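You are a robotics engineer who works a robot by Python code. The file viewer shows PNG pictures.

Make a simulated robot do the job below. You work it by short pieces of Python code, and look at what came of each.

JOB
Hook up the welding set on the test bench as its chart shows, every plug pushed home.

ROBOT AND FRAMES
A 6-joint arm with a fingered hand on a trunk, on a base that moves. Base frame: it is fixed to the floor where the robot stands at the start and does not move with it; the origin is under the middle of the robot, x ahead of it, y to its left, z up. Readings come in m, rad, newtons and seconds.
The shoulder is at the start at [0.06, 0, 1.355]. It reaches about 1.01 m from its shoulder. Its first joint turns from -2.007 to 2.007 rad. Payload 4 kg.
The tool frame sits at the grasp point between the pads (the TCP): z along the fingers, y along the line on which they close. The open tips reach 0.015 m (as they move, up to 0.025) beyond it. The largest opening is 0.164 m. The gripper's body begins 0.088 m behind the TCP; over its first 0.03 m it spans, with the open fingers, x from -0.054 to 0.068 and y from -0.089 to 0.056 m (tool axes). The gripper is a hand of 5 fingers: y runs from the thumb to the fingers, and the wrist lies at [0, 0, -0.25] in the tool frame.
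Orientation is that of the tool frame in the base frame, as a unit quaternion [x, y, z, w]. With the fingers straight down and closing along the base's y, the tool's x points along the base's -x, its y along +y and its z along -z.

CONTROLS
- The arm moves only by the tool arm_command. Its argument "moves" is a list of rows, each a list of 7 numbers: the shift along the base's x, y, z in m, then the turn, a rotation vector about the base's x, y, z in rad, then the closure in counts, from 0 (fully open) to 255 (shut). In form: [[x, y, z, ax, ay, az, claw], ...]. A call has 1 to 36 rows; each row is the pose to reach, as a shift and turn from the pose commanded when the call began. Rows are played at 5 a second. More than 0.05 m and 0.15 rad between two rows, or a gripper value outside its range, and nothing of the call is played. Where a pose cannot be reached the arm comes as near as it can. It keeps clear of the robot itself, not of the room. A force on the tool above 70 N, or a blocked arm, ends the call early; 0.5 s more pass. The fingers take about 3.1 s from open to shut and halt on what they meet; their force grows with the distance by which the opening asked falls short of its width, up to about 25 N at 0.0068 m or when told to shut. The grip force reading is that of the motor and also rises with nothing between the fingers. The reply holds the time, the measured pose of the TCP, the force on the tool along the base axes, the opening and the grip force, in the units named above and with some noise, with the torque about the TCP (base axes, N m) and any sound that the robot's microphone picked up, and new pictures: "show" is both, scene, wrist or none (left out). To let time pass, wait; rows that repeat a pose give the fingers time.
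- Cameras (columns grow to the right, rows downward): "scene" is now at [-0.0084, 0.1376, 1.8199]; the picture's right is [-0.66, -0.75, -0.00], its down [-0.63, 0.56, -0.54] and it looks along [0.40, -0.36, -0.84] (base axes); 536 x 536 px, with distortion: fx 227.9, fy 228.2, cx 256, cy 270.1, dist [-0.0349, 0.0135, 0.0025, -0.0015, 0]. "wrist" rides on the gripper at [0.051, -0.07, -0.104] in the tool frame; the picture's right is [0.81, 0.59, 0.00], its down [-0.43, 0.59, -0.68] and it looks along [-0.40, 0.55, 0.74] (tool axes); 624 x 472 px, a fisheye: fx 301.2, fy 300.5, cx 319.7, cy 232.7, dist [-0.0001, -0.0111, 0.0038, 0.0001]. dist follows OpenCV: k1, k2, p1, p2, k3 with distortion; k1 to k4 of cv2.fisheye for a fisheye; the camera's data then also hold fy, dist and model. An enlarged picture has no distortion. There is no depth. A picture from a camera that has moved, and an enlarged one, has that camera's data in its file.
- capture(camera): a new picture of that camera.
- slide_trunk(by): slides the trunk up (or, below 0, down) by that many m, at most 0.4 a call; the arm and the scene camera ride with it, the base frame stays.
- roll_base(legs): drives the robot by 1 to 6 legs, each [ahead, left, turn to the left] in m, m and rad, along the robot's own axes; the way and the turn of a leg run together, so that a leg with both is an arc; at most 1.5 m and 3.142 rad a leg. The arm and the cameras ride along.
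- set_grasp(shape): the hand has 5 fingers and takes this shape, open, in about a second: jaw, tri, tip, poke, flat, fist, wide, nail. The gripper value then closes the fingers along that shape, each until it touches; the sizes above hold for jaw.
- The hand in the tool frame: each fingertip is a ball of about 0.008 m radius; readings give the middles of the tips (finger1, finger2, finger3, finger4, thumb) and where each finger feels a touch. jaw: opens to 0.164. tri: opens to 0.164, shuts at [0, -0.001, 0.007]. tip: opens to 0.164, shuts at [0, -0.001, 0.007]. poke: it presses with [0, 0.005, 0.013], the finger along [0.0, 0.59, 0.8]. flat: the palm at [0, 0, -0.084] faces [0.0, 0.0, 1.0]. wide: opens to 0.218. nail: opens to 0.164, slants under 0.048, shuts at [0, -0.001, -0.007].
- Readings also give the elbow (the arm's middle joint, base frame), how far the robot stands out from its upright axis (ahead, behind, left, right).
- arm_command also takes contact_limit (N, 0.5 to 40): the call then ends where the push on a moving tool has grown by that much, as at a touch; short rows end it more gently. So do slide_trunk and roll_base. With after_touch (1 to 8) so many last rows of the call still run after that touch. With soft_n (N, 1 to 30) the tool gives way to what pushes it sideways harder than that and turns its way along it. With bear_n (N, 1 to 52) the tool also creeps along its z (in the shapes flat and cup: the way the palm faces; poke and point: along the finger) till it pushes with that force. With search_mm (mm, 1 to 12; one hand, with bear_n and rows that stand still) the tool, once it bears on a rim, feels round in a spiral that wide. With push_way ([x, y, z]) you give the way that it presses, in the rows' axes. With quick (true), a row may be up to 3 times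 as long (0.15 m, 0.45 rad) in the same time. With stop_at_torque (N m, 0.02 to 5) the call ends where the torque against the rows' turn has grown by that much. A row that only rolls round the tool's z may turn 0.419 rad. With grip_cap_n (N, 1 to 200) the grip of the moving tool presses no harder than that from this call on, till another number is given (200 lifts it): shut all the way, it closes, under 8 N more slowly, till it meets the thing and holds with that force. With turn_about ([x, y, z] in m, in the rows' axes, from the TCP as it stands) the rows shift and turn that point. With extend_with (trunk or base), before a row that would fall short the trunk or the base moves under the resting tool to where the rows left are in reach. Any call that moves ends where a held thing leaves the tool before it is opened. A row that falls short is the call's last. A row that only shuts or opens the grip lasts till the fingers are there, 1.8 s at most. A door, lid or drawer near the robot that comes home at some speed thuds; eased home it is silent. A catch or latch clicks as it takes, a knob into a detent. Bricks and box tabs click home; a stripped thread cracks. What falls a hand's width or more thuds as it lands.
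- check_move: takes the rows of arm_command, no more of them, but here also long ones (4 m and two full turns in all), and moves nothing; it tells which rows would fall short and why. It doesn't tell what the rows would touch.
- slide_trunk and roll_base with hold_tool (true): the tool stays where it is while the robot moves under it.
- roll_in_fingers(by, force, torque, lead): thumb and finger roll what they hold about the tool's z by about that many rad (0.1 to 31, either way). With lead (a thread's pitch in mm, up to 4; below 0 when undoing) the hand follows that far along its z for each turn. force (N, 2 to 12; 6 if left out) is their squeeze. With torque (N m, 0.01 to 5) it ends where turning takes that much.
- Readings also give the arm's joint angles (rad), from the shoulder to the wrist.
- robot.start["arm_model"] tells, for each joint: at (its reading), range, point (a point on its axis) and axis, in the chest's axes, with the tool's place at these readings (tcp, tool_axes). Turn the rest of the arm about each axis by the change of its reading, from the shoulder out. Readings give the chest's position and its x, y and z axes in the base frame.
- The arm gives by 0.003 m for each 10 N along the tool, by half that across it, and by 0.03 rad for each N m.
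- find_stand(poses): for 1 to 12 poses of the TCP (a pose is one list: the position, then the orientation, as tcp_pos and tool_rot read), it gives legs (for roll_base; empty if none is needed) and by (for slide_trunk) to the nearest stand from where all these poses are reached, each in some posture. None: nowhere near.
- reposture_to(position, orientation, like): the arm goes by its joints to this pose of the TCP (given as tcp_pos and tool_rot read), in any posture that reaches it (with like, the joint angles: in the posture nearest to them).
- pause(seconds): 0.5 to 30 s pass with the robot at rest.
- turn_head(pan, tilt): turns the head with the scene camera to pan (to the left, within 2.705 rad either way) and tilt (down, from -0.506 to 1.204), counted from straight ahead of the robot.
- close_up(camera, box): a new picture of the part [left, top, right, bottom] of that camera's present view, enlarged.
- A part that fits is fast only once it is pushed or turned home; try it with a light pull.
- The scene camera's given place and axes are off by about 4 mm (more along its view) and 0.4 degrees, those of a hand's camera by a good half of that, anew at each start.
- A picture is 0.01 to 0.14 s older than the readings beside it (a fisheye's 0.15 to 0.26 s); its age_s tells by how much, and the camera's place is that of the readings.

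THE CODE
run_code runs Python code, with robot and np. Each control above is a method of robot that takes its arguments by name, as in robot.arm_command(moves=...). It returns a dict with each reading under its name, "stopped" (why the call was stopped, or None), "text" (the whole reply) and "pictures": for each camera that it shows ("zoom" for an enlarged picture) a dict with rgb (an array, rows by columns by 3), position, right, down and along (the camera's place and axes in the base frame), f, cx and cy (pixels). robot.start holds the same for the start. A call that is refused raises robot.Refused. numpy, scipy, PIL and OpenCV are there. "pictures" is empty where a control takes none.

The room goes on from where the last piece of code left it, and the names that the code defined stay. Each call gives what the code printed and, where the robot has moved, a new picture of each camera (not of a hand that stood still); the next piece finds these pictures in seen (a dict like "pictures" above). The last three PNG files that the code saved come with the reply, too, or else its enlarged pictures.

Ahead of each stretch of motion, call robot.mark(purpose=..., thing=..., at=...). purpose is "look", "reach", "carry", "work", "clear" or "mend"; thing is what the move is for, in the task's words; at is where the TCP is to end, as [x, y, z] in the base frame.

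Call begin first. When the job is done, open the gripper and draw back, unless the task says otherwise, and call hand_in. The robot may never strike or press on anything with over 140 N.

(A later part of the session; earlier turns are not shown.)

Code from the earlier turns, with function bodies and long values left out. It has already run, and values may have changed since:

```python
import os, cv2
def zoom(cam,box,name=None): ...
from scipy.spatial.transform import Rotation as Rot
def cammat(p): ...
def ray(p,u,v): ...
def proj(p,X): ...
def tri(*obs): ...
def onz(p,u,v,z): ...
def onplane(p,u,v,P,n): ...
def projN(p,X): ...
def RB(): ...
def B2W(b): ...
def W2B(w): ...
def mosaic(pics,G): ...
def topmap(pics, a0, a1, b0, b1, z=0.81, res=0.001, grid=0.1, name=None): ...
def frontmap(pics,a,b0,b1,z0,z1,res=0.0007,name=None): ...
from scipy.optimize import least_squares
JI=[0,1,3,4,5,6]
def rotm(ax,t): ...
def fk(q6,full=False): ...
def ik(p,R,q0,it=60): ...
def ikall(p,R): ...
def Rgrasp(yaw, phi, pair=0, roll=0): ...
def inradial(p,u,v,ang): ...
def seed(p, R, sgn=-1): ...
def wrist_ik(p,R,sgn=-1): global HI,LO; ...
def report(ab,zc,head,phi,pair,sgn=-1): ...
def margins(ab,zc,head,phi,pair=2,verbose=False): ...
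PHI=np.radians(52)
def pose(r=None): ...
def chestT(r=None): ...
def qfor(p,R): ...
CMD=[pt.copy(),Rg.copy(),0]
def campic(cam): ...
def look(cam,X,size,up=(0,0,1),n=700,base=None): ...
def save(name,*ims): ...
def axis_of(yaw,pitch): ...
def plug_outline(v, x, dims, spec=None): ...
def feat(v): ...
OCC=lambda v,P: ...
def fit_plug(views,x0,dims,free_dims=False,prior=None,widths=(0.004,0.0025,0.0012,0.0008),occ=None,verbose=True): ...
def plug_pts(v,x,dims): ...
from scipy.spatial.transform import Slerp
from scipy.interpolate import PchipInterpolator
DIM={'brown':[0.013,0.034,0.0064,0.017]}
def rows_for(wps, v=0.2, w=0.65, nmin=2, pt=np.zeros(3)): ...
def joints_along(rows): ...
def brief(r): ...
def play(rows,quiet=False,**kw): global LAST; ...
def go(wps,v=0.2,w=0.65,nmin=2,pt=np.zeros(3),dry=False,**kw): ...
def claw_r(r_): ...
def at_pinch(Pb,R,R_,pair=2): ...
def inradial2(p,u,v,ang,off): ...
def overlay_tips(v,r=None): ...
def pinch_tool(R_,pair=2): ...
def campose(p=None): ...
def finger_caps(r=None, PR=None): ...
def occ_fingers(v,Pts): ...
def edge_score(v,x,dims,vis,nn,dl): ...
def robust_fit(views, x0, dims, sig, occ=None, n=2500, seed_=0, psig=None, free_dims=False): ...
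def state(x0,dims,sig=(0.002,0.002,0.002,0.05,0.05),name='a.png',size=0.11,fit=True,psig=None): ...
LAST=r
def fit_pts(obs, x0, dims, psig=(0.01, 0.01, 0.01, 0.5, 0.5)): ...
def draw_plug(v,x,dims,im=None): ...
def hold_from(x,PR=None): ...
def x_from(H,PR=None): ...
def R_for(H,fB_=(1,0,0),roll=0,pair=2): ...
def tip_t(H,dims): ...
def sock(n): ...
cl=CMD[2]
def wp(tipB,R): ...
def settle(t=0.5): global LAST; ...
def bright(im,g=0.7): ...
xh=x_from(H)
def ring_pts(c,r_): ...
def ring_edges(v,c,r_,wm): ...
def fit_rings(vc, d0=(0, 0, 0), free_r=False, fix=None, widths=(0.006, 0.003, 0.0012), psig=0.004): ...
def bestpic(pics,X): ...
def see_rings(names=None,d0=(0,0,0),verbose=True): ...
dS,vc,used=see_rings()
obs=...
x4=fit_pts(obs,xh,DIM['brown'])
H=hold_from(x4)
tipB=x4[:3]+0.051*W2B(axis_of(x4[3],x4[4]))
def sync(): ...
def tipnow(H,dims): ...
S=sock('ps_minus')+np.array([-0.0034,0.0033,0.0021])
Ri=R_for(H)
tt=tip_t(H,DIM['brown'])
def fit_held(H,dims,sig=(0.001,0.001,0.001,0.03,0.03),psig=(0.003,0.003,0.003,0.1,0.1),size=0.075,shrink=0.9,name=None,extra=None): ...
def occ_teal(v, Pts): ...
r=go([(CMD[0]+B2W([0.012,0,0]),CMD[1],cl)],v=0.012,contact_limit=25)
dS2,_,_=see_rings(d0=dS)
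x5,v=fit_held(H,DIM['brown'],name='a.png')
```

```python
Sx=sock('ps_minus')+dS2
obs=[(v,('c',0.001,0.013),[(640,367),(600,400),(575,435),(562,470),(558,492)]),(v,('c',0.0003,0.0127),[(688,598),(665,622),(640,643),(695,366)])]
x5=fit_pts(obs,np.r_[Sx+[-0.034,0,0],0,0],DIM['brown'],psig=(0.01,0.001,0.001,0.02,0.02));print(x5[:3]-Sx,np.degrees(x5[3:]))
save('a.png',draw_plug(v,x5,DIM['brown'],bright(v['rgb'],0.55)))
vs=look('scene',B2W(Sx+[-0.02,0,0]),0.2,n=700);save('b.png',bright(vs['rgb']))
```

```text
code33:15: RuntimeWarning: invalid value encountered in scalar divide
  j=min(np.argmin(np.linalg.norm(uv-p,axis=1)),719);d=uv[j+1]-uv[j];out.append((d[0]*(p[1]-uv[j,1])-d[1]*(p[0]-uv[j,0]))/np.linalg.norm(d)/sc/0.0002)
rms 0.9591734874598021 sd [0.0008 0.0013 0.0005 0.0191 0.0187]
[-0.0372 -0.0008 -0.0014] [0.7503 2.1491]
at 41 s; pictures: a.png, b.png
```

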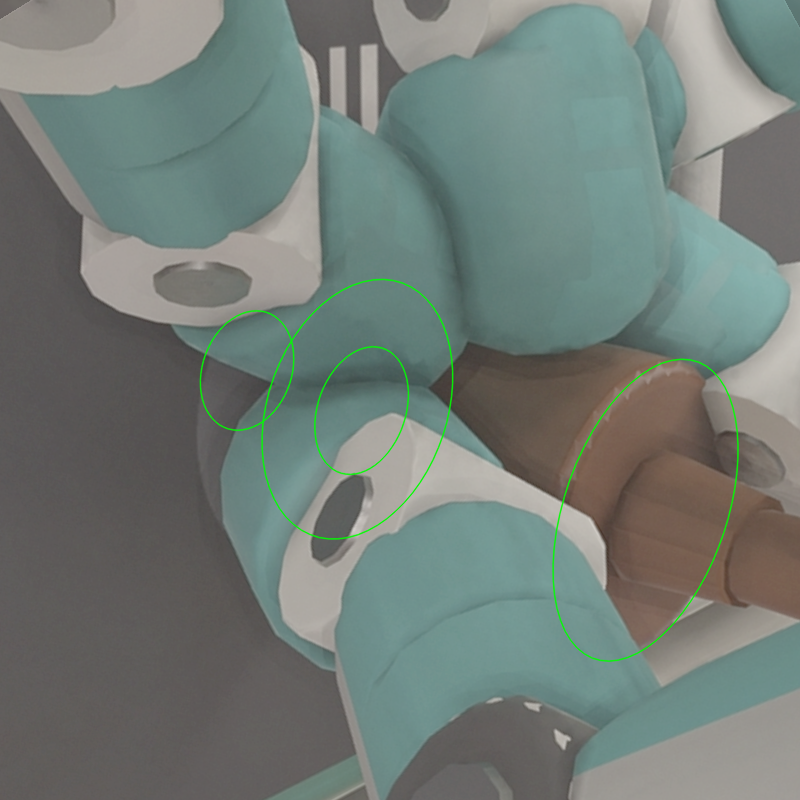

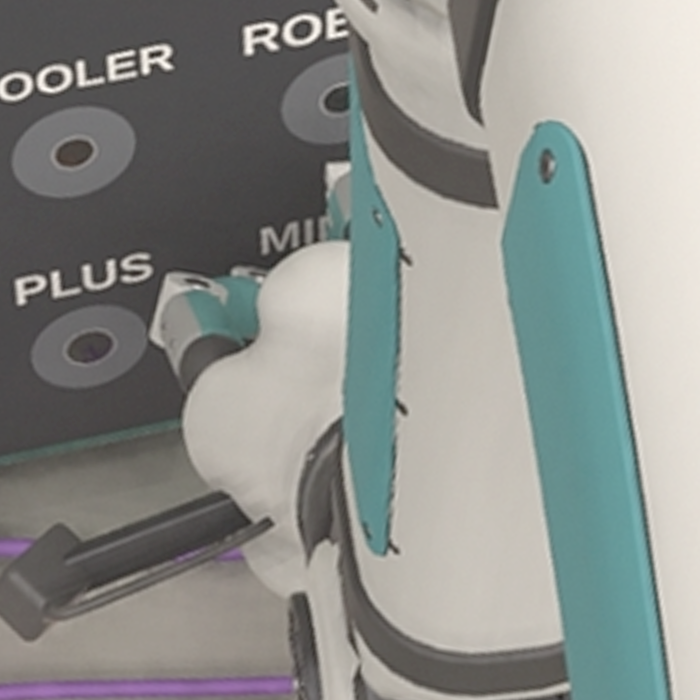

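```python
r=go([(CMD[0]+B2W([-0.007,0,0]),CMD[1],cl)],v=0.02,quiet=True);settle();print(W2B(LAST['mean force']),tipnow(H,DIM['brown'])-S)
r=go([(CMD[0]+B2W([-0.006,0,0]),CMD[1],cl)],v=0.008,contact_limit=5);print(W2B(r['wrist_force']),tipnow(H,DIM['brown'])-S)
settle();print(W2B(LAST['mean force']),tipnow(H,DIM['brown'])-S,LAST['fingertips'])
dS2,_,_=see_rings(d0=dS);Sx=sock('ps_minus')+dS2
v=look('wrist',B2W(Sx+[-0.02,0,0]),0.075,n=900);save('a.png',draw_plug(v,np.r_[Sx+[-0.034,0,0],0,0],DIM['brown'],bright(v['rgb'],0.55)))
```

```text
time: 42.4 | wrist_force: [1.8, 6.5, 5.1] | mean force: [1.86, 5.99, 4.36] | wrist_torque: [0.13, 0.02, 0.14] | width: 0.0321 | finger_force: 14.9 | touch: [-, -, -, [-0.0175, 0.0012, -0.0042], [-0.0047, -0.0168, 0.0045]] | joint angles: [0.342, 1.042, 0.0, 1.981, 0.012, -0.963, 0.667] | tcpB [ 0.6977 -0.303   0.8737] err [0.0015 0.0017 0.0025]
campose-CMD [-0.0011  0.0004  0.0024] [-0.0025 -0.0134  0.0021]
[0.5377 6.249  4.36  ] [0.021  0.0003 0.0028]
STOPPED stopped in row 5: the force on the tool changed by as much as was asked; the commanded pose now lies on the row's line, as far along as the tool got
time: 43.8 | wrist_force: [-0.6, 3.2, 1.8] | wrist_torque: [0.08, 0.03, 0.16] | width: 0.0297 | finger_force: 16.2 | touch: [-, -, -, [-0.0188, -0.0005, -0.0025], [-0.0042, -0.017, 0.0068]] | joint angles: [0.344, 1.04, 0.0, 1.986, 0.003, -0.97, 0.668] | joints allow a turn about the tool's z of: [2.269, -3.665] | stopped in row 5: the force on the tool changed by as much as was asked; the commanded pose now lies on the row's line, as far along as the tool got | tcpB [ 0.6957 -0.3037  0.8764] err [0. 0. 0.]
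[-1.2696  2.998   1.8   ] [0.0209 0.0017 0.0041]
time: 44.3 | wrist_force: [-2.6, 3.8, 4.5] | mean force: [-1.14, 3.36, 2.25] | wrist_torque: [-0.03, 0.06, 0.08] | width: 0.0276 | finger_force: 3.7 | touch: [-, -, -, [-0.0177, 0.0, 0.0011], [-0.0054, -0.0177, 0.0074]] | joint angles: [0.344, 1.038, 0.0, 1.986, 0.005, -0.97, 0.668] | tcpB [ 0.6961 -0.3039  0.8764] err [ 0.0003 -0.0003  0.    ]
campose-CMD [-0.0017 -0.0001 -0.0013] [-0.0026 -0.0188  0.0074]
[-1.8313  3.039   2.25  ] [0.0196 0.0013 0.0045] [[0.0135, -0.0043, 0.0011], [0.0038, 0.003, -0.0032], [-0.0043, 0.0139, 0.0031], [-0.0132, 0.0059, 0.0009], [-0.0004, -0.0197, 0.0057]]
rings shift [-0.003   0.0035  0.0016] {'ps_plus': (72, 0.15), 'ps_cooler': (72, 0.09), 'c_work': (45, 0.07), 'c_crash': (72, 0.08)}
at 44 s; pictures: scene, wrist, a.png
```

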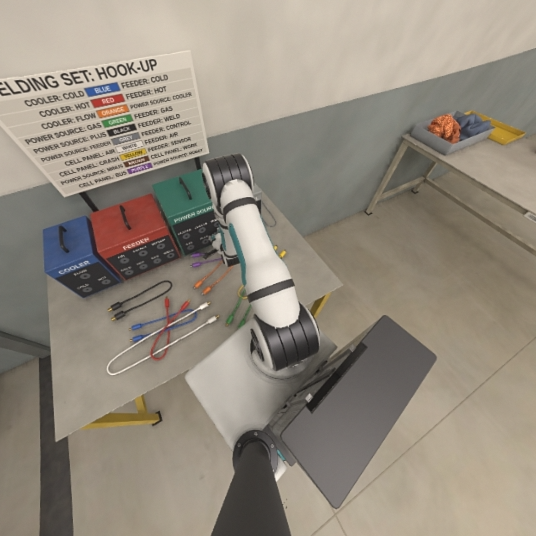

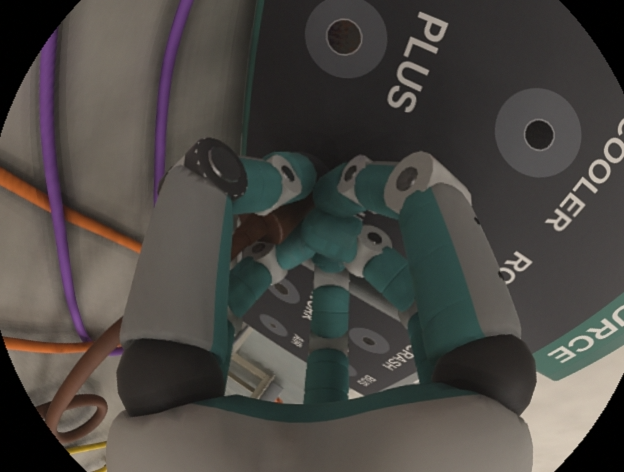

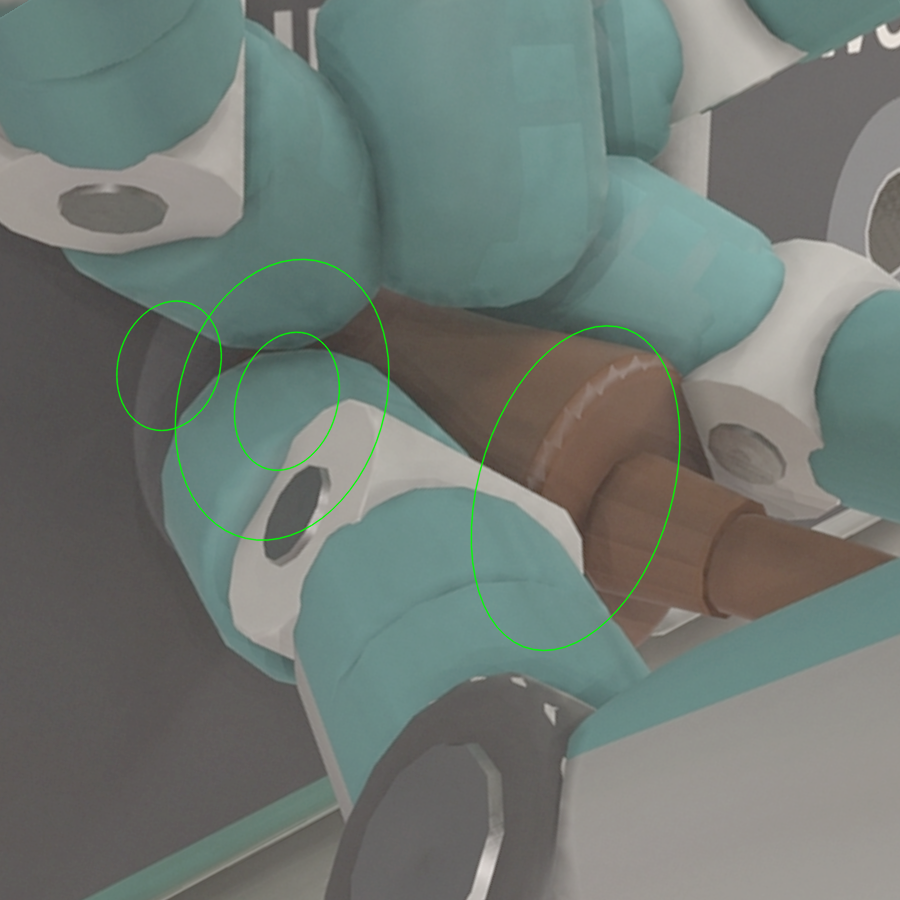

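```python
robot.mark(purpose='clear',thing='brown plug in POWER SOURCE: MINUS',at=(CMD[0]+B2W([-0.025,0,0])).tolist())
sync();c=claw_r(0.036)
r=go([(CMD[0]+B2W([-0.003,0,0]),CMD[1],claw_r(0.032)),(CMD[0]+B2W([-0.025,0,-0.002]),CMD[1],c)],v=0.04,quiet=True);settle()
dS2,_,_=see_rings(d0=dS);Sx=sock('ps_minus')+dS2
v=look('wrist',B2W(Sx+[-0.02,0,0]),0.075,n=900);v['tool']=campose();v['caps']=finger_caps()
x5,_,ims=robust_fit([v],np.r_[Sx+[-0.038,0,0],0,0],DIM['brown'],(0.002,0.001,0.001,0.03,0.05),occ=occ_teal,n=1200);print(x5[:3]-Sx,np.degrees(x5[3:]),x5[:3]+0.034*W2B(axis_of(*x5[3:]))-Sx)
save('a.png',bright(ims[0],0.55))
```

```text
time: 47.0 | wrist_force: [-0.4, 0.5, 0.0] | mean force: [0.16, 0.24, -0.08] | wrist_torque: [0.01, 0.0, -0.01] | width: 0.0558 | finger_force: 0.1 | joint angles: [0.351, 1.035, 0.0, 2.053, -0.002, -1.033, 0.668] | tcpB [ 0.6713 -0.3042  0.8723] err [ 0.0021 -0.0008 -0.0008]
campose-CMD [ 0.0005  0.0004 -0.0002] [-0.0013 -0.0007 -0.0019]
rings shift [-0.0025  0.0043  0.0017] {'ps_plus': (72, 0.17), 'ps_minus': (40, 0.17), 'ps_cooler': (72, 0.16), 'c_work': (40, 0.24), 'c_crash': (72, 0.13)}
n 48 med err mm 0.03
[-0.0385  0.001  -0.001 ] [-1.7571  0.8779] [-0.0045 -0.     -0.0004]
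at 47 s; pictures: scene, wrist, a.png
```

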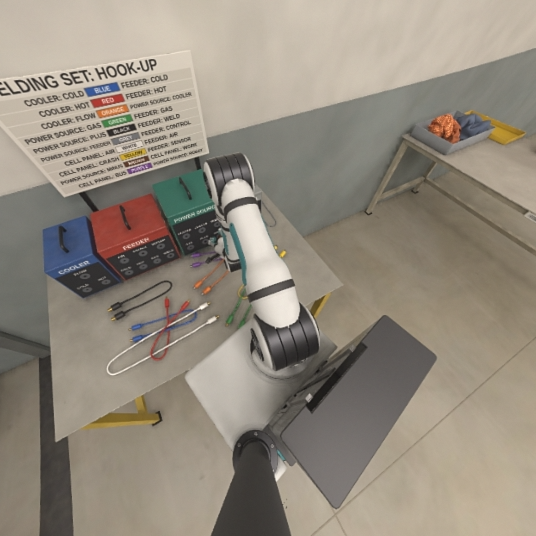

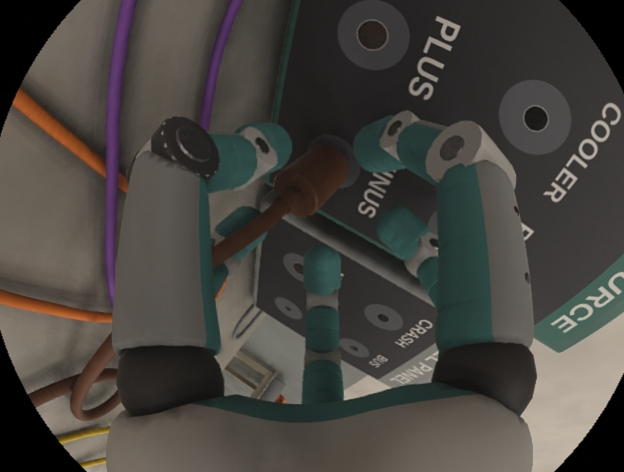

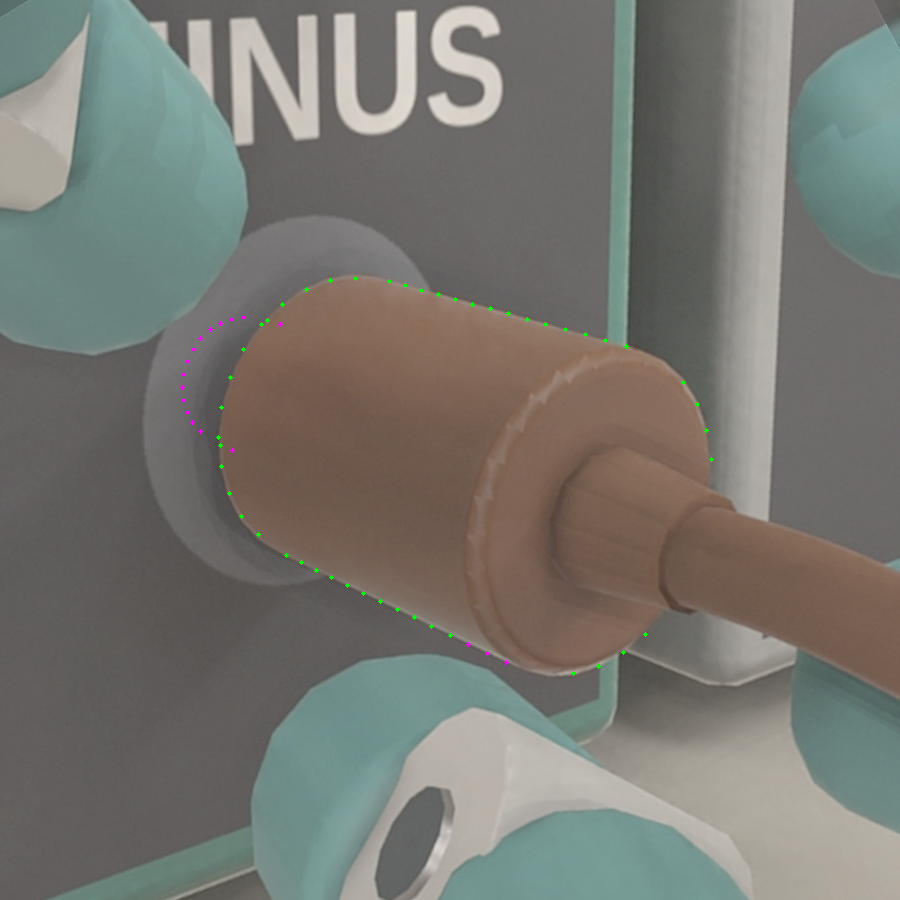

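```python
robot.mark(purpose='work',thing='push brown plug home in POWER SOURCE: MINUS',at=B2W(Sx+[-0.04,0,0]).tolist())
sync();Rp_=Rgrasp(0,np.radians(68),2);ct=np.array([0,0,0.005])
def wpc(Pb,R,c):return (B2W(Pb)-R@ct,R,c)
rear=x5[:3]
r=go([wpc(rear+[-0.018,0,0.001],Rp_,claw_r(0.024))],v=0.05,w=0.3,pt=ct,quiet=True)
r=play([[0,0,0,0,0,0,claw_r(0.008)]]*2,quiet=True);settle(0.8);print(LAST['fingertips'])
P,R=campose();print([W2B(P+R@np.array(t))-rear for t in LAST['fingertips']])
v=look('wrist',B2W(Sx+[-0.035,0,0]),0.09,n=800);save('a.png',bright(v['rgb'],0.6))
```

```text
time: 51.3 | wrist_force: [-7.8, 0.6, 5.5] | mean force: [-7.85, 0.19, 4.6] | wrist_torque: [-0.01, -0.06, 0.02] | width: 0.0001 | finger_force: 14.0 | joint angles: [0.447, 1.134, 0.0, 2.047, -0.222, -1.229, 0.621] | tcpB [ 0.65   -0.3047  0.859 ] err [-0.0036 -0.0004  0.0004]
campose-CMD [-0.0037 -0.0026  0.0001] [-0.0003  0.0008 -0.0073]
[[0.0078, -0.002, 0.0095], [0.0028, 0.0061, 0.0093], [-0.0061, 0.0063, 0.0091], [-0.0126, -0.0034, 0.0105], [0.0003, -0.0136, 0.0101]]
[array([-0.0163,  0.0048,  0.0022]), array([-0.0152, -0.004 ,  0.0056]), array([-0.0174, -0.0113,  0.001 ]), array([-0.0205, -0.0108, -0.0104]), array([-0.021 ,  0.0056, -0.0108])]
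at 51 s; pictures: scene, wrist, a.png
```

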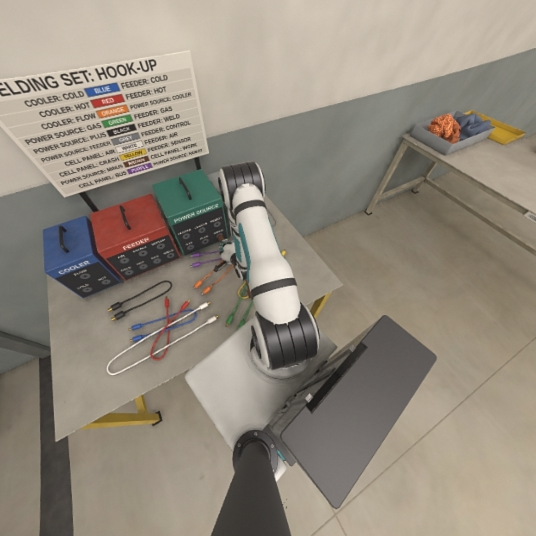

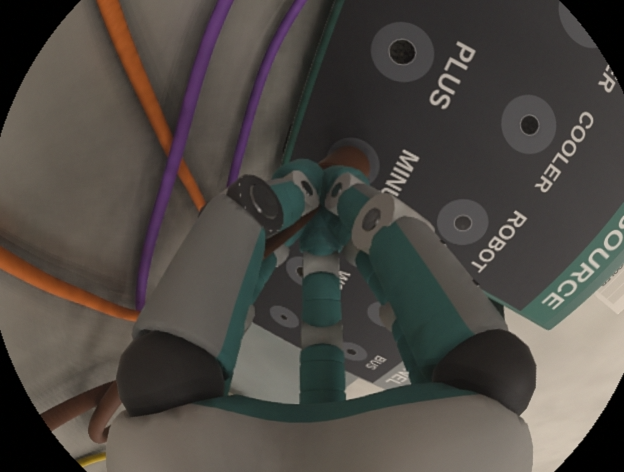

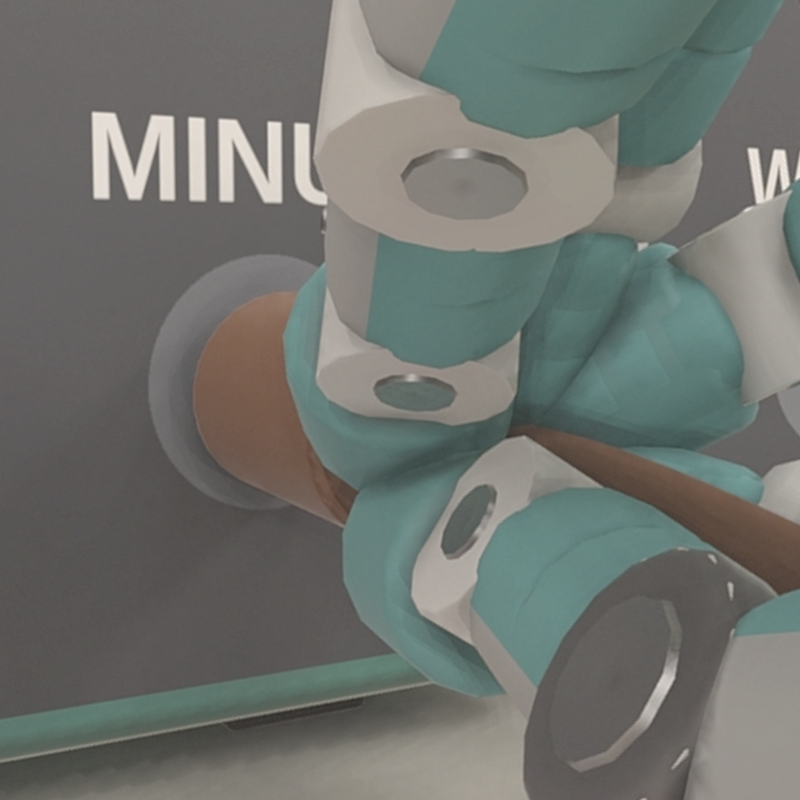

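```python
r=go([(CMD[0]+B2W([0.014,0,0]),CMD[1],CMD[2])],v=0.012,contact_limit=22);print(W2B(r['wrist_force']),r['fingertips'])
P,R=campose();print([W2B(P+R@np.array(t))-rear for t in LAST['fingertips']])
settle();
dS2,_,_=see_rings(d0=dS);Sx=sock('ps_minus')+dS2
v=look('wrist',B2W(Sx+[-0.025,0,0]),0.08,n=800);save('a.png',draw_plug(v,np.r_[Sx+[-0.034,0,0],0,0],DIM['brown'],bright(v['rgb'],0.55)))
```

```text
time: 53.2 | wrist_force: [-27.7, 2.8, 6.2] | wrist_torque: [-0.05, 0.05, -0.04] | width: 0.0001 | finger_force: 9.2 | joint angles: [0.44, 1.129, 0.0, 2.037, -0.215, -1.199, 0.627] | joints allow a turn about the tool's z of: [2.269, -3.491] | tcpB [ 0.6551 -0.3048  0.8614] err [-0.0122  0.0014  0.0028]
[-27.6589  -3.1809   6.2   ] [[0.0075, -0.0033, 0.0098], [0.0023, 0.0056, 0.0084], [-0.0046, 0.0057, 0.0086], [-0.0116, -0.002, 0.0089], [0.0003, -0.0136, 0.0101]]
[array([-0.013 ,  0.0062,  0.0014]), array([-0.0128, -0.0032,  0.0057]), array([-0.0142, -0.0088,  0.002 ]), array([-0.018 , -0.0099, -0.0077]), array([-0.0176,  0.0065, -0.0103])]
time: 53.9 | wrist_force: [-27.8, 3.5, 7.1] | mean force: [-28.04, 3.03, 6.63] | wrist_torque: [0.05, 0.06, -0.04] | width: 0.0001 | finger_force: 4.9 | joint angles: [0.44, 1.129, 0.0, 2.037, -0.215, -1.199, 0.627] | tcpB [ 0.6553 -0.3049  0.8616] err [-0.012   0.0013  0.003 ]
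campose-CMD [-0.014  -0.0016  0.0008] [ 0.0017  0.012  -0.0106]
rings shift [-0.002   0.0038  0.0008] {'ps_plus': (72, 0.09), 'ps_cooler': (72, 0.08)}
at 54 s; pictures: scene, wrist, a.png
```

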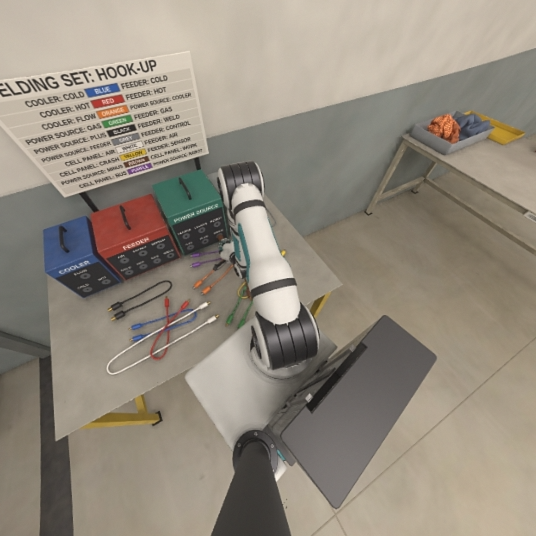

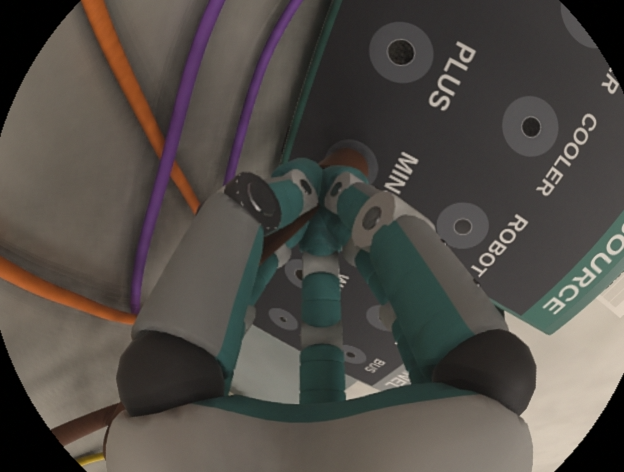

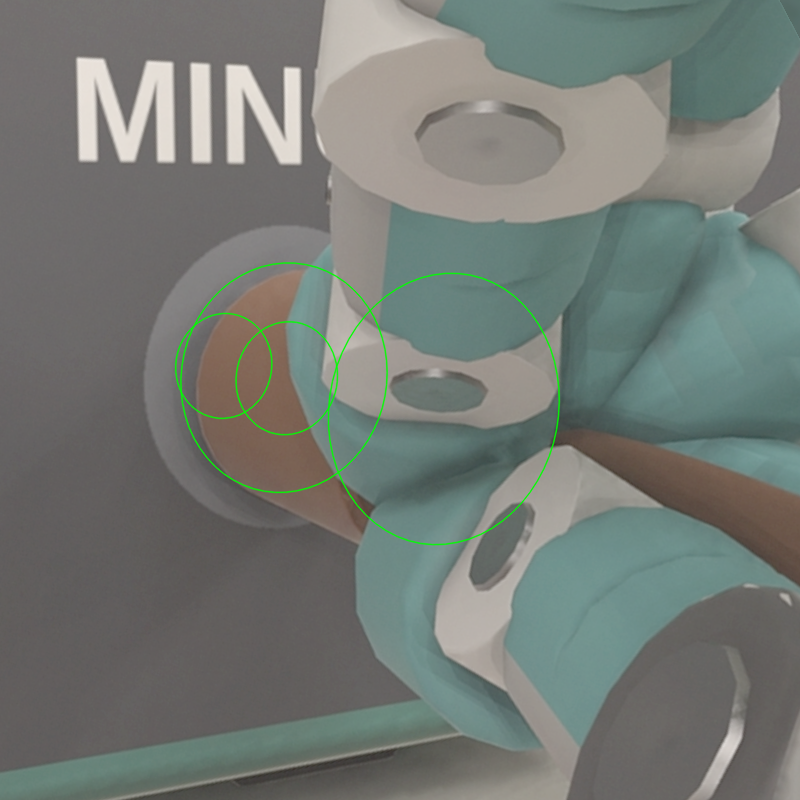

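```python
r=play([[*B2W([0,-0.0006,0.0015]),0,0,0,255],[*B2W([0,-0.0012,0.003]),0,0,0,255]],quiet=True);settle();print(W2B(LAST['mean force']))
r=go([(CMD[0]+B2W([0.006,0,0]),CMD[1],CMD[2])],v=0.01,quiet=True);brief(r);settle();print(W2B(LAST['mean force']))
P,R=campose();print([W2B(P+R@np.array(t))-rear for t in LAST['fingertips']])
dS2,_,_=see_rings(d0=dS);Sx=sock('ps_minus')+dS2
v=look('wrist',B2W(Sx+[-0.025,0,0]),0.08,n=800);save('a.png',draw_plug(v,np.r_[Sx+[-0.034,0,0],0,0],DIM['brown'],bright(v['rgb'],0.55)))
```

```text
time: 55.3 | wrist_force: [-21.4, 3.8, 3.2] | mean force: [-21.59, 3.38, 4.0] | wrist_torque: [0.0, 0.07, -0.01] | width: 0.0001 | finger_force: 10.9 | joint angles: [0.442, 1.122, 0.0, 2.035, -0.218, -1.192, 0.63] | tcpB [ 0.6573 -0.3054  0.8615] err [-0.01    0.0016 -0.0001]
campose-CMD [-0.011  -0.0013 -0.0003] [ 0.0005  0.0107 -0.0078]
[-21.8137  -1.3093   4.    ]
time: 56.7 | wrist_force: [-31.3, 6.3, 8.1] | wrist_torque: [0.03, 0.12, 0.01] | width: 0.0001 | finger_force: 5.6 | joint angles: [0.442, 1.124, 0.0, 2.026, -0.22, -1.18, 0.632] | joints allow a turn about the tool's z of: [2.269, -3.491] | tcpB [ 0.6598 -0.3055  0.8609] err [-0.0135  0.0022 -0.0007]
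time: 57.2 | wrist_force: [-30.4, 5.4, 8.4] | mean force: [-31.49, 5.72, 7.8] | wrist_torque: [0.02, 0.12, 0.0] | width: 0.0001 | finger_force: 4.3 | joint angles: [0.442, 1.124, 0.0, 2.026, -0.22, -1.18, 0.632] | tcpB [ 0.6599 -0.3056  0.8609] err [-0.0134  0.0021 -0.0007]
campose-CMD [-0.0158 -0.0022 -0.0004] [ 0.0038  0.0135 -0.0088]
[-31.9851  -1.1377   7.8   ]
[array([-0.0086,  0.0045,  0.0033]), array([-0.0091, -0.0061,  0.0073]), array([-0.011 , -0.0122,  0.0034]), array([-0.0137, -0.0129, -0.0053]), array([-0.0132,  0.0048, -0.0084])]
rings shift [-0.0026  0.0028  0.0012] {'ps_plus': (72, 0.21), 'ps_cooler': (72, 0.09), 'c_crash': (40, 0.04)}
at 57 s; pictures: scene, wrist, a.png
```

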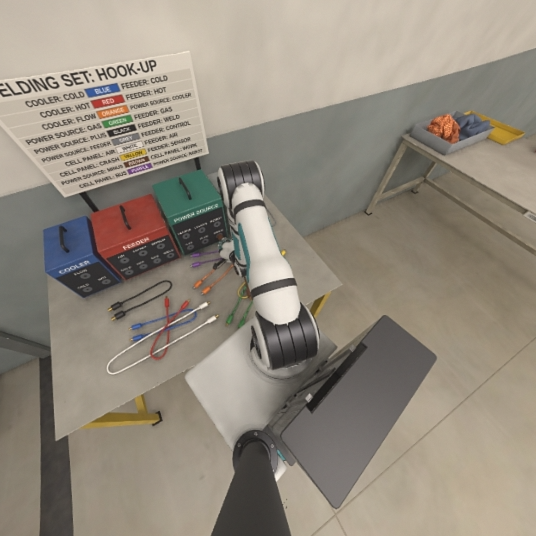

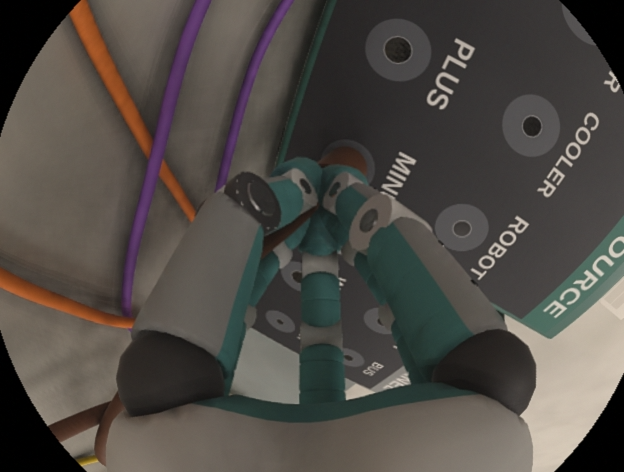

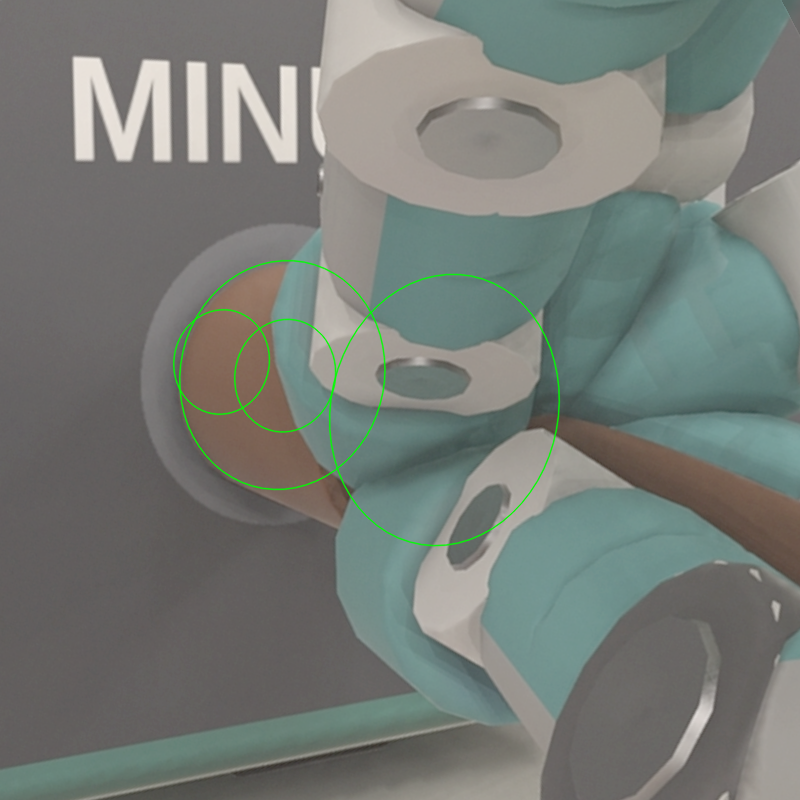

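```python
def gap(name,color,png='a.png',d0=None,size=0.075):
    global dS
    d_,_,_=see_rings(d0=dS if d0 is None else d0);Sx=sock(name)+d_;dm=DIM[color]
    v=look('wrist',B2W(Sx+[-0.02,0,0]),size,n=700);v['tool']=campose();v['caps']=finger_caps()
    x,_,ims=robust_fit([v],np.r_[Sx+[-dm[1]-0.001,0,0],0,0],dm,(0.0025,0.0007,0.0007,0.02,0.03),occ=occ_teal,n=1000,psig=(0.005,0.001,0.001,0.05,0.05))
    fr=x[:3]+dm[1]*W2B(axis_of(*x[3:]))-Sx;print(name,color,'front of body minus socket',fr,'angles',np.degrees(x[3:]))
    if png:save(png,bright(ims[0],0.6))
    return x,fr,ims[0]
robot.mark(purpose='clear',thing='brown plug in POWER SOURCE: MINUS',at=(CMD[0]+B2W([-0.04,0,0.015])).tolist())
r=go([(CMD[0]+B2W([-0.02,0,0]),CMD[1],240),(CMD[0]+B2W([-0.035,0,0.015]),CMD[1],claw_r(0.036))],v=0.06,quiet=True);settle()
x5,fr,_=gap('ps_minus','brown')
def scene_map(a0=0.2,a1=0.8,b0=-0.7,b1=0.45,name='m1.png',res=0.0009,z=0.81):
    p=campic('scene');G=B2W([[a,b,z] for a in(a0,a1) for b in(b0,b1)]);u,v_=projN(p,G);L=[]
    for x in range(int(max(0,u.min()-10)),int(min(446,u.max()))+1,72):
        for y in range(int(max(0,v_.min()-10)),int(min(446,v_.max()))+1,72):L.append(zoom('scene',[x,y,x+90,y+90]))
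    topmap(L+[p],a0,a1,b0,b1,z=z,name=name,res=res,grid=0.05);return L
_=scene_map()
```

```text
time: 59.8 | wrist_force: [-0.1, -0.2, -0.3] | mean force: [0.17, -0.02, -0.05] | wrist_torque: [0.01, -0.03, 0.01] | width: 0.0573 | finger_force: 0.1 | joint angles: [0.457, 1.08, 0.0, 2.115, -0.232, -1.239, 0.618] | tcpB [ 0.6388 -0.3056  0.8763] err [ 0.0002 -0.0009 -0.0003]
campose-CMD [ 0.0012 -0.0013 -0.0003] [-0.0028  0.0035 -0.005 ]
rings shift [-0.0013  0.0039  0.0012] {'ps_plus': (72, 0.08), 'ps_minus': (36, 0.12), 'ps_cooler': (72, 0.08)}
n 51 med err mm 0.01
ps_minus brown front of body minus socket [-0.0007  0.0001  0.    ] angles [-0.7139 -0.1175]
at 60 s; pictures: scene, wrist, a.png, m1.png
```

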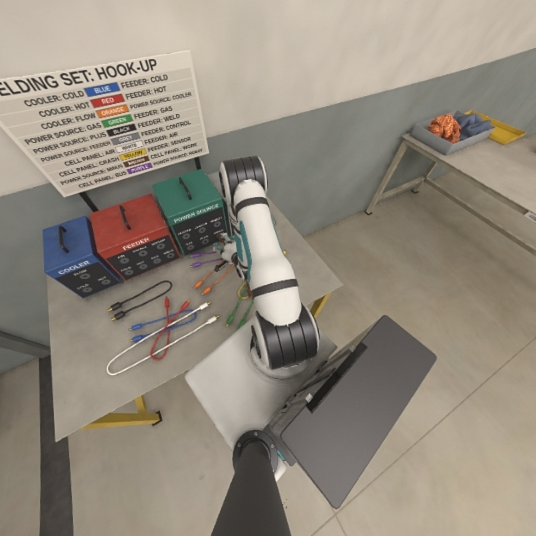

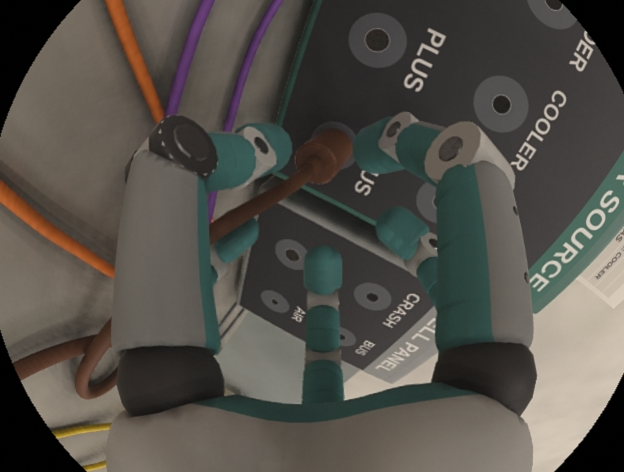

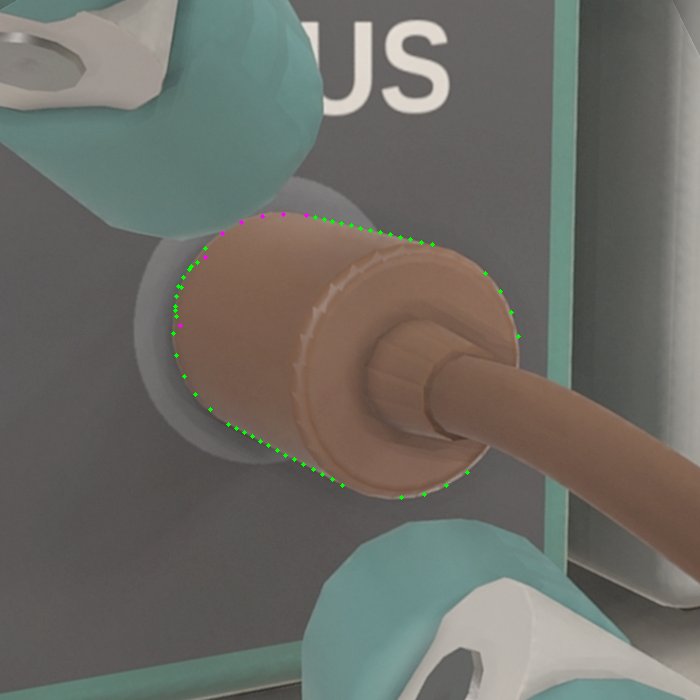

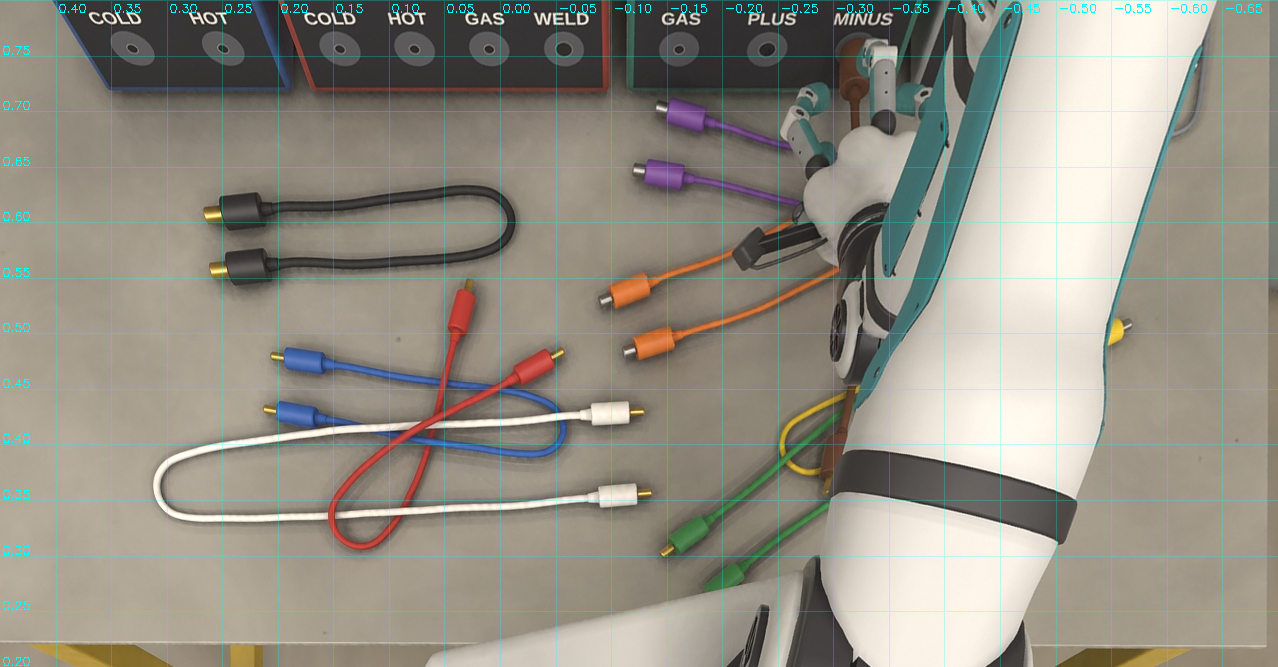

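```python
vs=look('scene',B2W([0.39,-0.30,0.812]),0.2,n=700);vw=look('wrist',B2W([0.53,-0.40,0.82]),0.3,n=700);save('a.png',vs,bright(vw['rgb']))
```

```text
at 60 s; pictures: a.png
```

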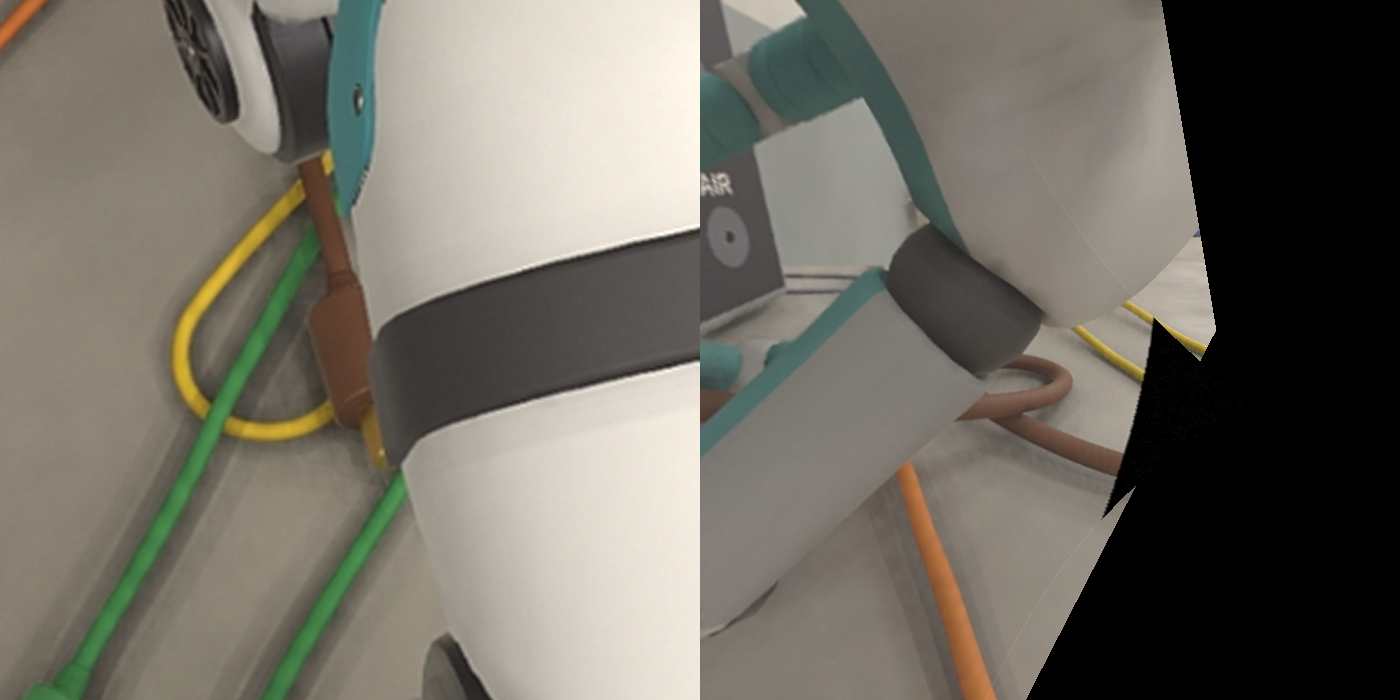

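```python
def fkW(q):
    c,Rc=chestT();p,R=fk(q);return c+Rc@p,Rc@R
def qfor(p,R,sgn=-1):
    c,Rc=chestT();return wrist_ik(Rc.T@(p-c),Rc.T@R,sgn)
def q_for_wrist(wB,q456):
    c,Rc=chestT();w=Rc.T@(B2W(wB)-c)
    s=least_squares(lambda q3:(lambda pr:pr[0]-0.25*pr[1][:,2]-w)(fk(np.r_[q3,0,0,0])),[-np.arctan2(w[1],w[0]-0.06),0.8,1.8]);return np.r_[s.x,q456]
def joint_rows(Q,claws,target=None,v=0.22,w=0.68):
    q0=np.array(LAST['joint angles'])[JI];Q=np.array([q0]+list(Q));claws=[CMD[2]]+list(claws)
    T=np.r_[0,np.cumsum(np.maximum(np.abs(np.diff(Q,axis=0)).max(1),1e-3))];fq=PchipInterpolator(T,Q);ts=np.linspace(0,T[-1],300);PR=[fkW(q) for q in fq(ts)]
    p_=np.array([a[0] for a in PR]);R_=Rot.from_matrix([a[1] for a in PR]);u=(ts/T[-1])[:,None]
    e0=CMD[0]-p_[0];r0=Rot.from_matrix(CMD[1]@PR[0][1].T).as_rotvec()
    e1,r1=(target[0]-p_[-1],Rot.from_matrix(target[1]@PR[-1][1].T).as_rotvec()) if target else(e0*0,r0*0)
    p_=p_+(1-u)*e0+u*e1;R_=Rot.from_rotvec((1-u)*r0+u*r1)*R_
    ds=np.maximum(np.maximum(np.linalg.norm(np.diff(p_,axis=0),axis=1)/v,(R_[1:]*R_[:-1].inv()).magnitude()/w),np.abs(np.diff(fq(ts),axis=0)).max(1)/0.9);Sg=np.r_[0,np.cumsum(ds)]
    n=int(np.ceil(Sg[-1]*5))+2;sp=np.minimum(np.minimum(np.arange(n)+0.7,n-np.arange(n)-0.3)/2.2,1);ss=np.clip(np.cumsum(sp)/sp.sum()*Sg[-1],0,Sg[-1])
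    Rr=Slerp(Sg,R_)(ss);Pp=np.c_[[np.interp(ss,Sg,p_[:,k]) for k in range(3)]].T;tq=np.interp(ss,Sg,ts)
    rows=np.c_[Pp-CMD[0],(Rr*Rot.from_matrix(CMD[1]).inv()).as_rotvec(),np.round(np.interp(tq,T,claws))]
    return rows,fq(tq)
HANDPTS=np.array([[r_*np.cos(a),r_*np.sin(a),z] for a in np.radians([-18,54,126,198,270]) for r_,z in[(0.05,0.015),(0.085,-0.038),(0.06,-0.1)]]+[[0.062,-0.085,-0.104]]+[[0.06*np.cos(a),0.06*np.sin(a),-0.25] for a in np.arange(0,6.28,0.78)])
def clearance(rows):
    out=[]
    for r_ in rows:
        Pts=W2B(CMD[0]+r_[:3]+HANDPTS@(Rot.from_rotvec(r_[3:6]).as_matrix()@CMD[1]).T);box=Pts[(Pts[:,2]<1.13)&(Pts[:,1]>-0.555)&(Pts[:,1]<0.36)]
        out.append([Pts[:,2].min()-0.8,0.716-box[:,0].max() if len(box) else 1])
    return np.array(out)
sync()
Rg=Rgrasp(np.radians(165),PHI,2);fB=W2B(axis_of(np.radians(165),0))
tp=at_pinch(np.array([0.40,-0.306,0.815+0.075])-0.015*fB,Rg,0.013);qe=qfor(tp,Rg,+1);print(qe)
qm=q_for_wrist([0.46,-0.33,1.24],[-0.12,0,-0.7]);q1=q_for_wrist([0.39,-0.31,1.08],[-0.2,-0.85,0.45])
rows,Q=joint_rows([q1,qm,qe],[CMD[2],claw_r(0.04),claw_r(0.045)],(tp,Rg));print(len(rows));print(np.c_[Q,clearance(rows),W2B(CMD[0]+rows[:,:3])].round(2))
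print(robot.check_move(moves=rows[:36].tolist())['text'])
```

```text
[ 0.471   0.968   1.6828  0.0071  1.3968 -2.5111]
30
[[ 0.46  1.03  2.15 -0.23 -1.19  0.6   0.04  0.05  0.63 -0.31  0.88]
 [ 0.47  0.91  2.24 -0.22 -1.07  0.56  0.06  0.06  0.61 -0.32  0.9 ]
 [ 0.48  0.77  2.33 -0.2  -0.91  0.48  0.08  0.08  0.59 -0.32  0.92]
 [ 0.49  0.67  2.34 -0.19 -0.75  0.37  0.1   0.08  0.59 -0.33  0.94]
 [ 0.49  0.59  2.33 -0.18 -0.63  0.25  0.11  0.08  0.6  -0.34  0.96]
 [ 0.49  0.53  2.32 -0.17 -0.53  0.11  0.13  0.07  0.6  -0.35  0.98]
 [ 0.49  0.48  2.31 -0.16 -0.44 -0.02  0.15  0.07  0.6  -0.35  1.  ]
 [ 0.49  0.44  2.3  -0.15 -0.35 -0.15  0.17  0.07  0.6  -0.36  1.01]
 [ 0.49  0.4   2.29 -0.15 -0.27 -0.29  0.18  0.07  0.6  -0.36  1.02]
 [ 0.49  0.37  2.27 -0.14 -0.19 -0.42  0.19  0.07  0.6  -0.36  1.03]
 [ 0.49  0.36  2.26 -0.13 -0.1  -0.56  0.19  0.07  0.6  -0.37  1.03]
 [ 0.49  0.35  2.24 -0.12 -0.01 -0.68  0.19  0.07  0.59 -0.37  1.03]
 [ 0.49  0.35  2.22 -0.11  0.08 -0.8   0.19  0.08  0.58 -0.37  1.02]
 [ 0.49  0.36  2.2  -0.1   0.17 -0.92  0.18  0.09  0.57 -0.36  1.02]
 [ 0.49  0.37  2.18 -0.1   0.26 -1.04  0.18  0.09  0.56 -0.36  1.01]
 [ 0.49  0.38  2.15 -0.09  0.35 -1.16  0.18  0.1   0.55 -0.36  1.01]
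 [ 0.49  0.4   2.12 -0.08  0.43 -1.27  0.18  0.11  0.54 -0.36  1.  ]
 [ 0.49  0.43  2.09 -0.07  0.52 -1.39  0.18  0.12  0.53 -0.36  1.  ]
 [ 0.48  0.45  2.06 -0.06  0.61 -1.5   0.17  0.13  0.51 -0.35  0.99]
 [ 0.48  0.49  2.03 -0.06  0.69 -1.61  0.17  0.13  0.5  -0.35  0.98]
 [ 0.48  0.52  1.99 -0.05  0.78 -1.72  0.16  0.14  0.49 -0.35  0.98]
 [ 0.48  0.57  1.96 -0.04  0.86 -1.82  0.14  0.15  0.48 -0.34  0.97]
 [ 0.48  0.61  1.92 -0.03  0.94 -1.93  0.13  0.15  0.47 -0.34  0.96]
 [ 0.48  0.66  1.88 -0.03  1.02 -2.03  0.12  0.16  0.46 -0.33  0.96]
 [ 0.48  0.72  1.84 -0.02  1.09 -2.13  0.11  0.17  0.45 -0.33  0.95]
 [ 0.48  0.77  1.8  -0.01  1.17 -2.22  0.1   0.09  0.44 -0.32  0.94]
 [ 0.47  0.83  1.77 -0.01  1.24 -2.32  0.1   0.09  0.43 -0.32  0.94]
 [ 0.47  0.9   1.73  0.    1.32 -2.41  0.09  0.09  0.41 -0.31  0.93]
 [ 0.47  0.95  1.7   0.01  1.37 -2.48  0.08  0.09  0.4  -0.31  0.92]
 [ 0.47  0.97  1.68  0.01  1.4  -2.51  0.08  0.09  0.4  -0.31  0.92]]
every row is in reach
fingertips at the last pose, as now bent (base frame): [[0.301, -0.409, 0.925], [0.303, -0.372, 0.944], [0.332, -0.349, 0.924], [0.348, -0.372, 0.892], [0.328, -0.41, 0.893]]
at 60 s; pictures: scene, wrist
```

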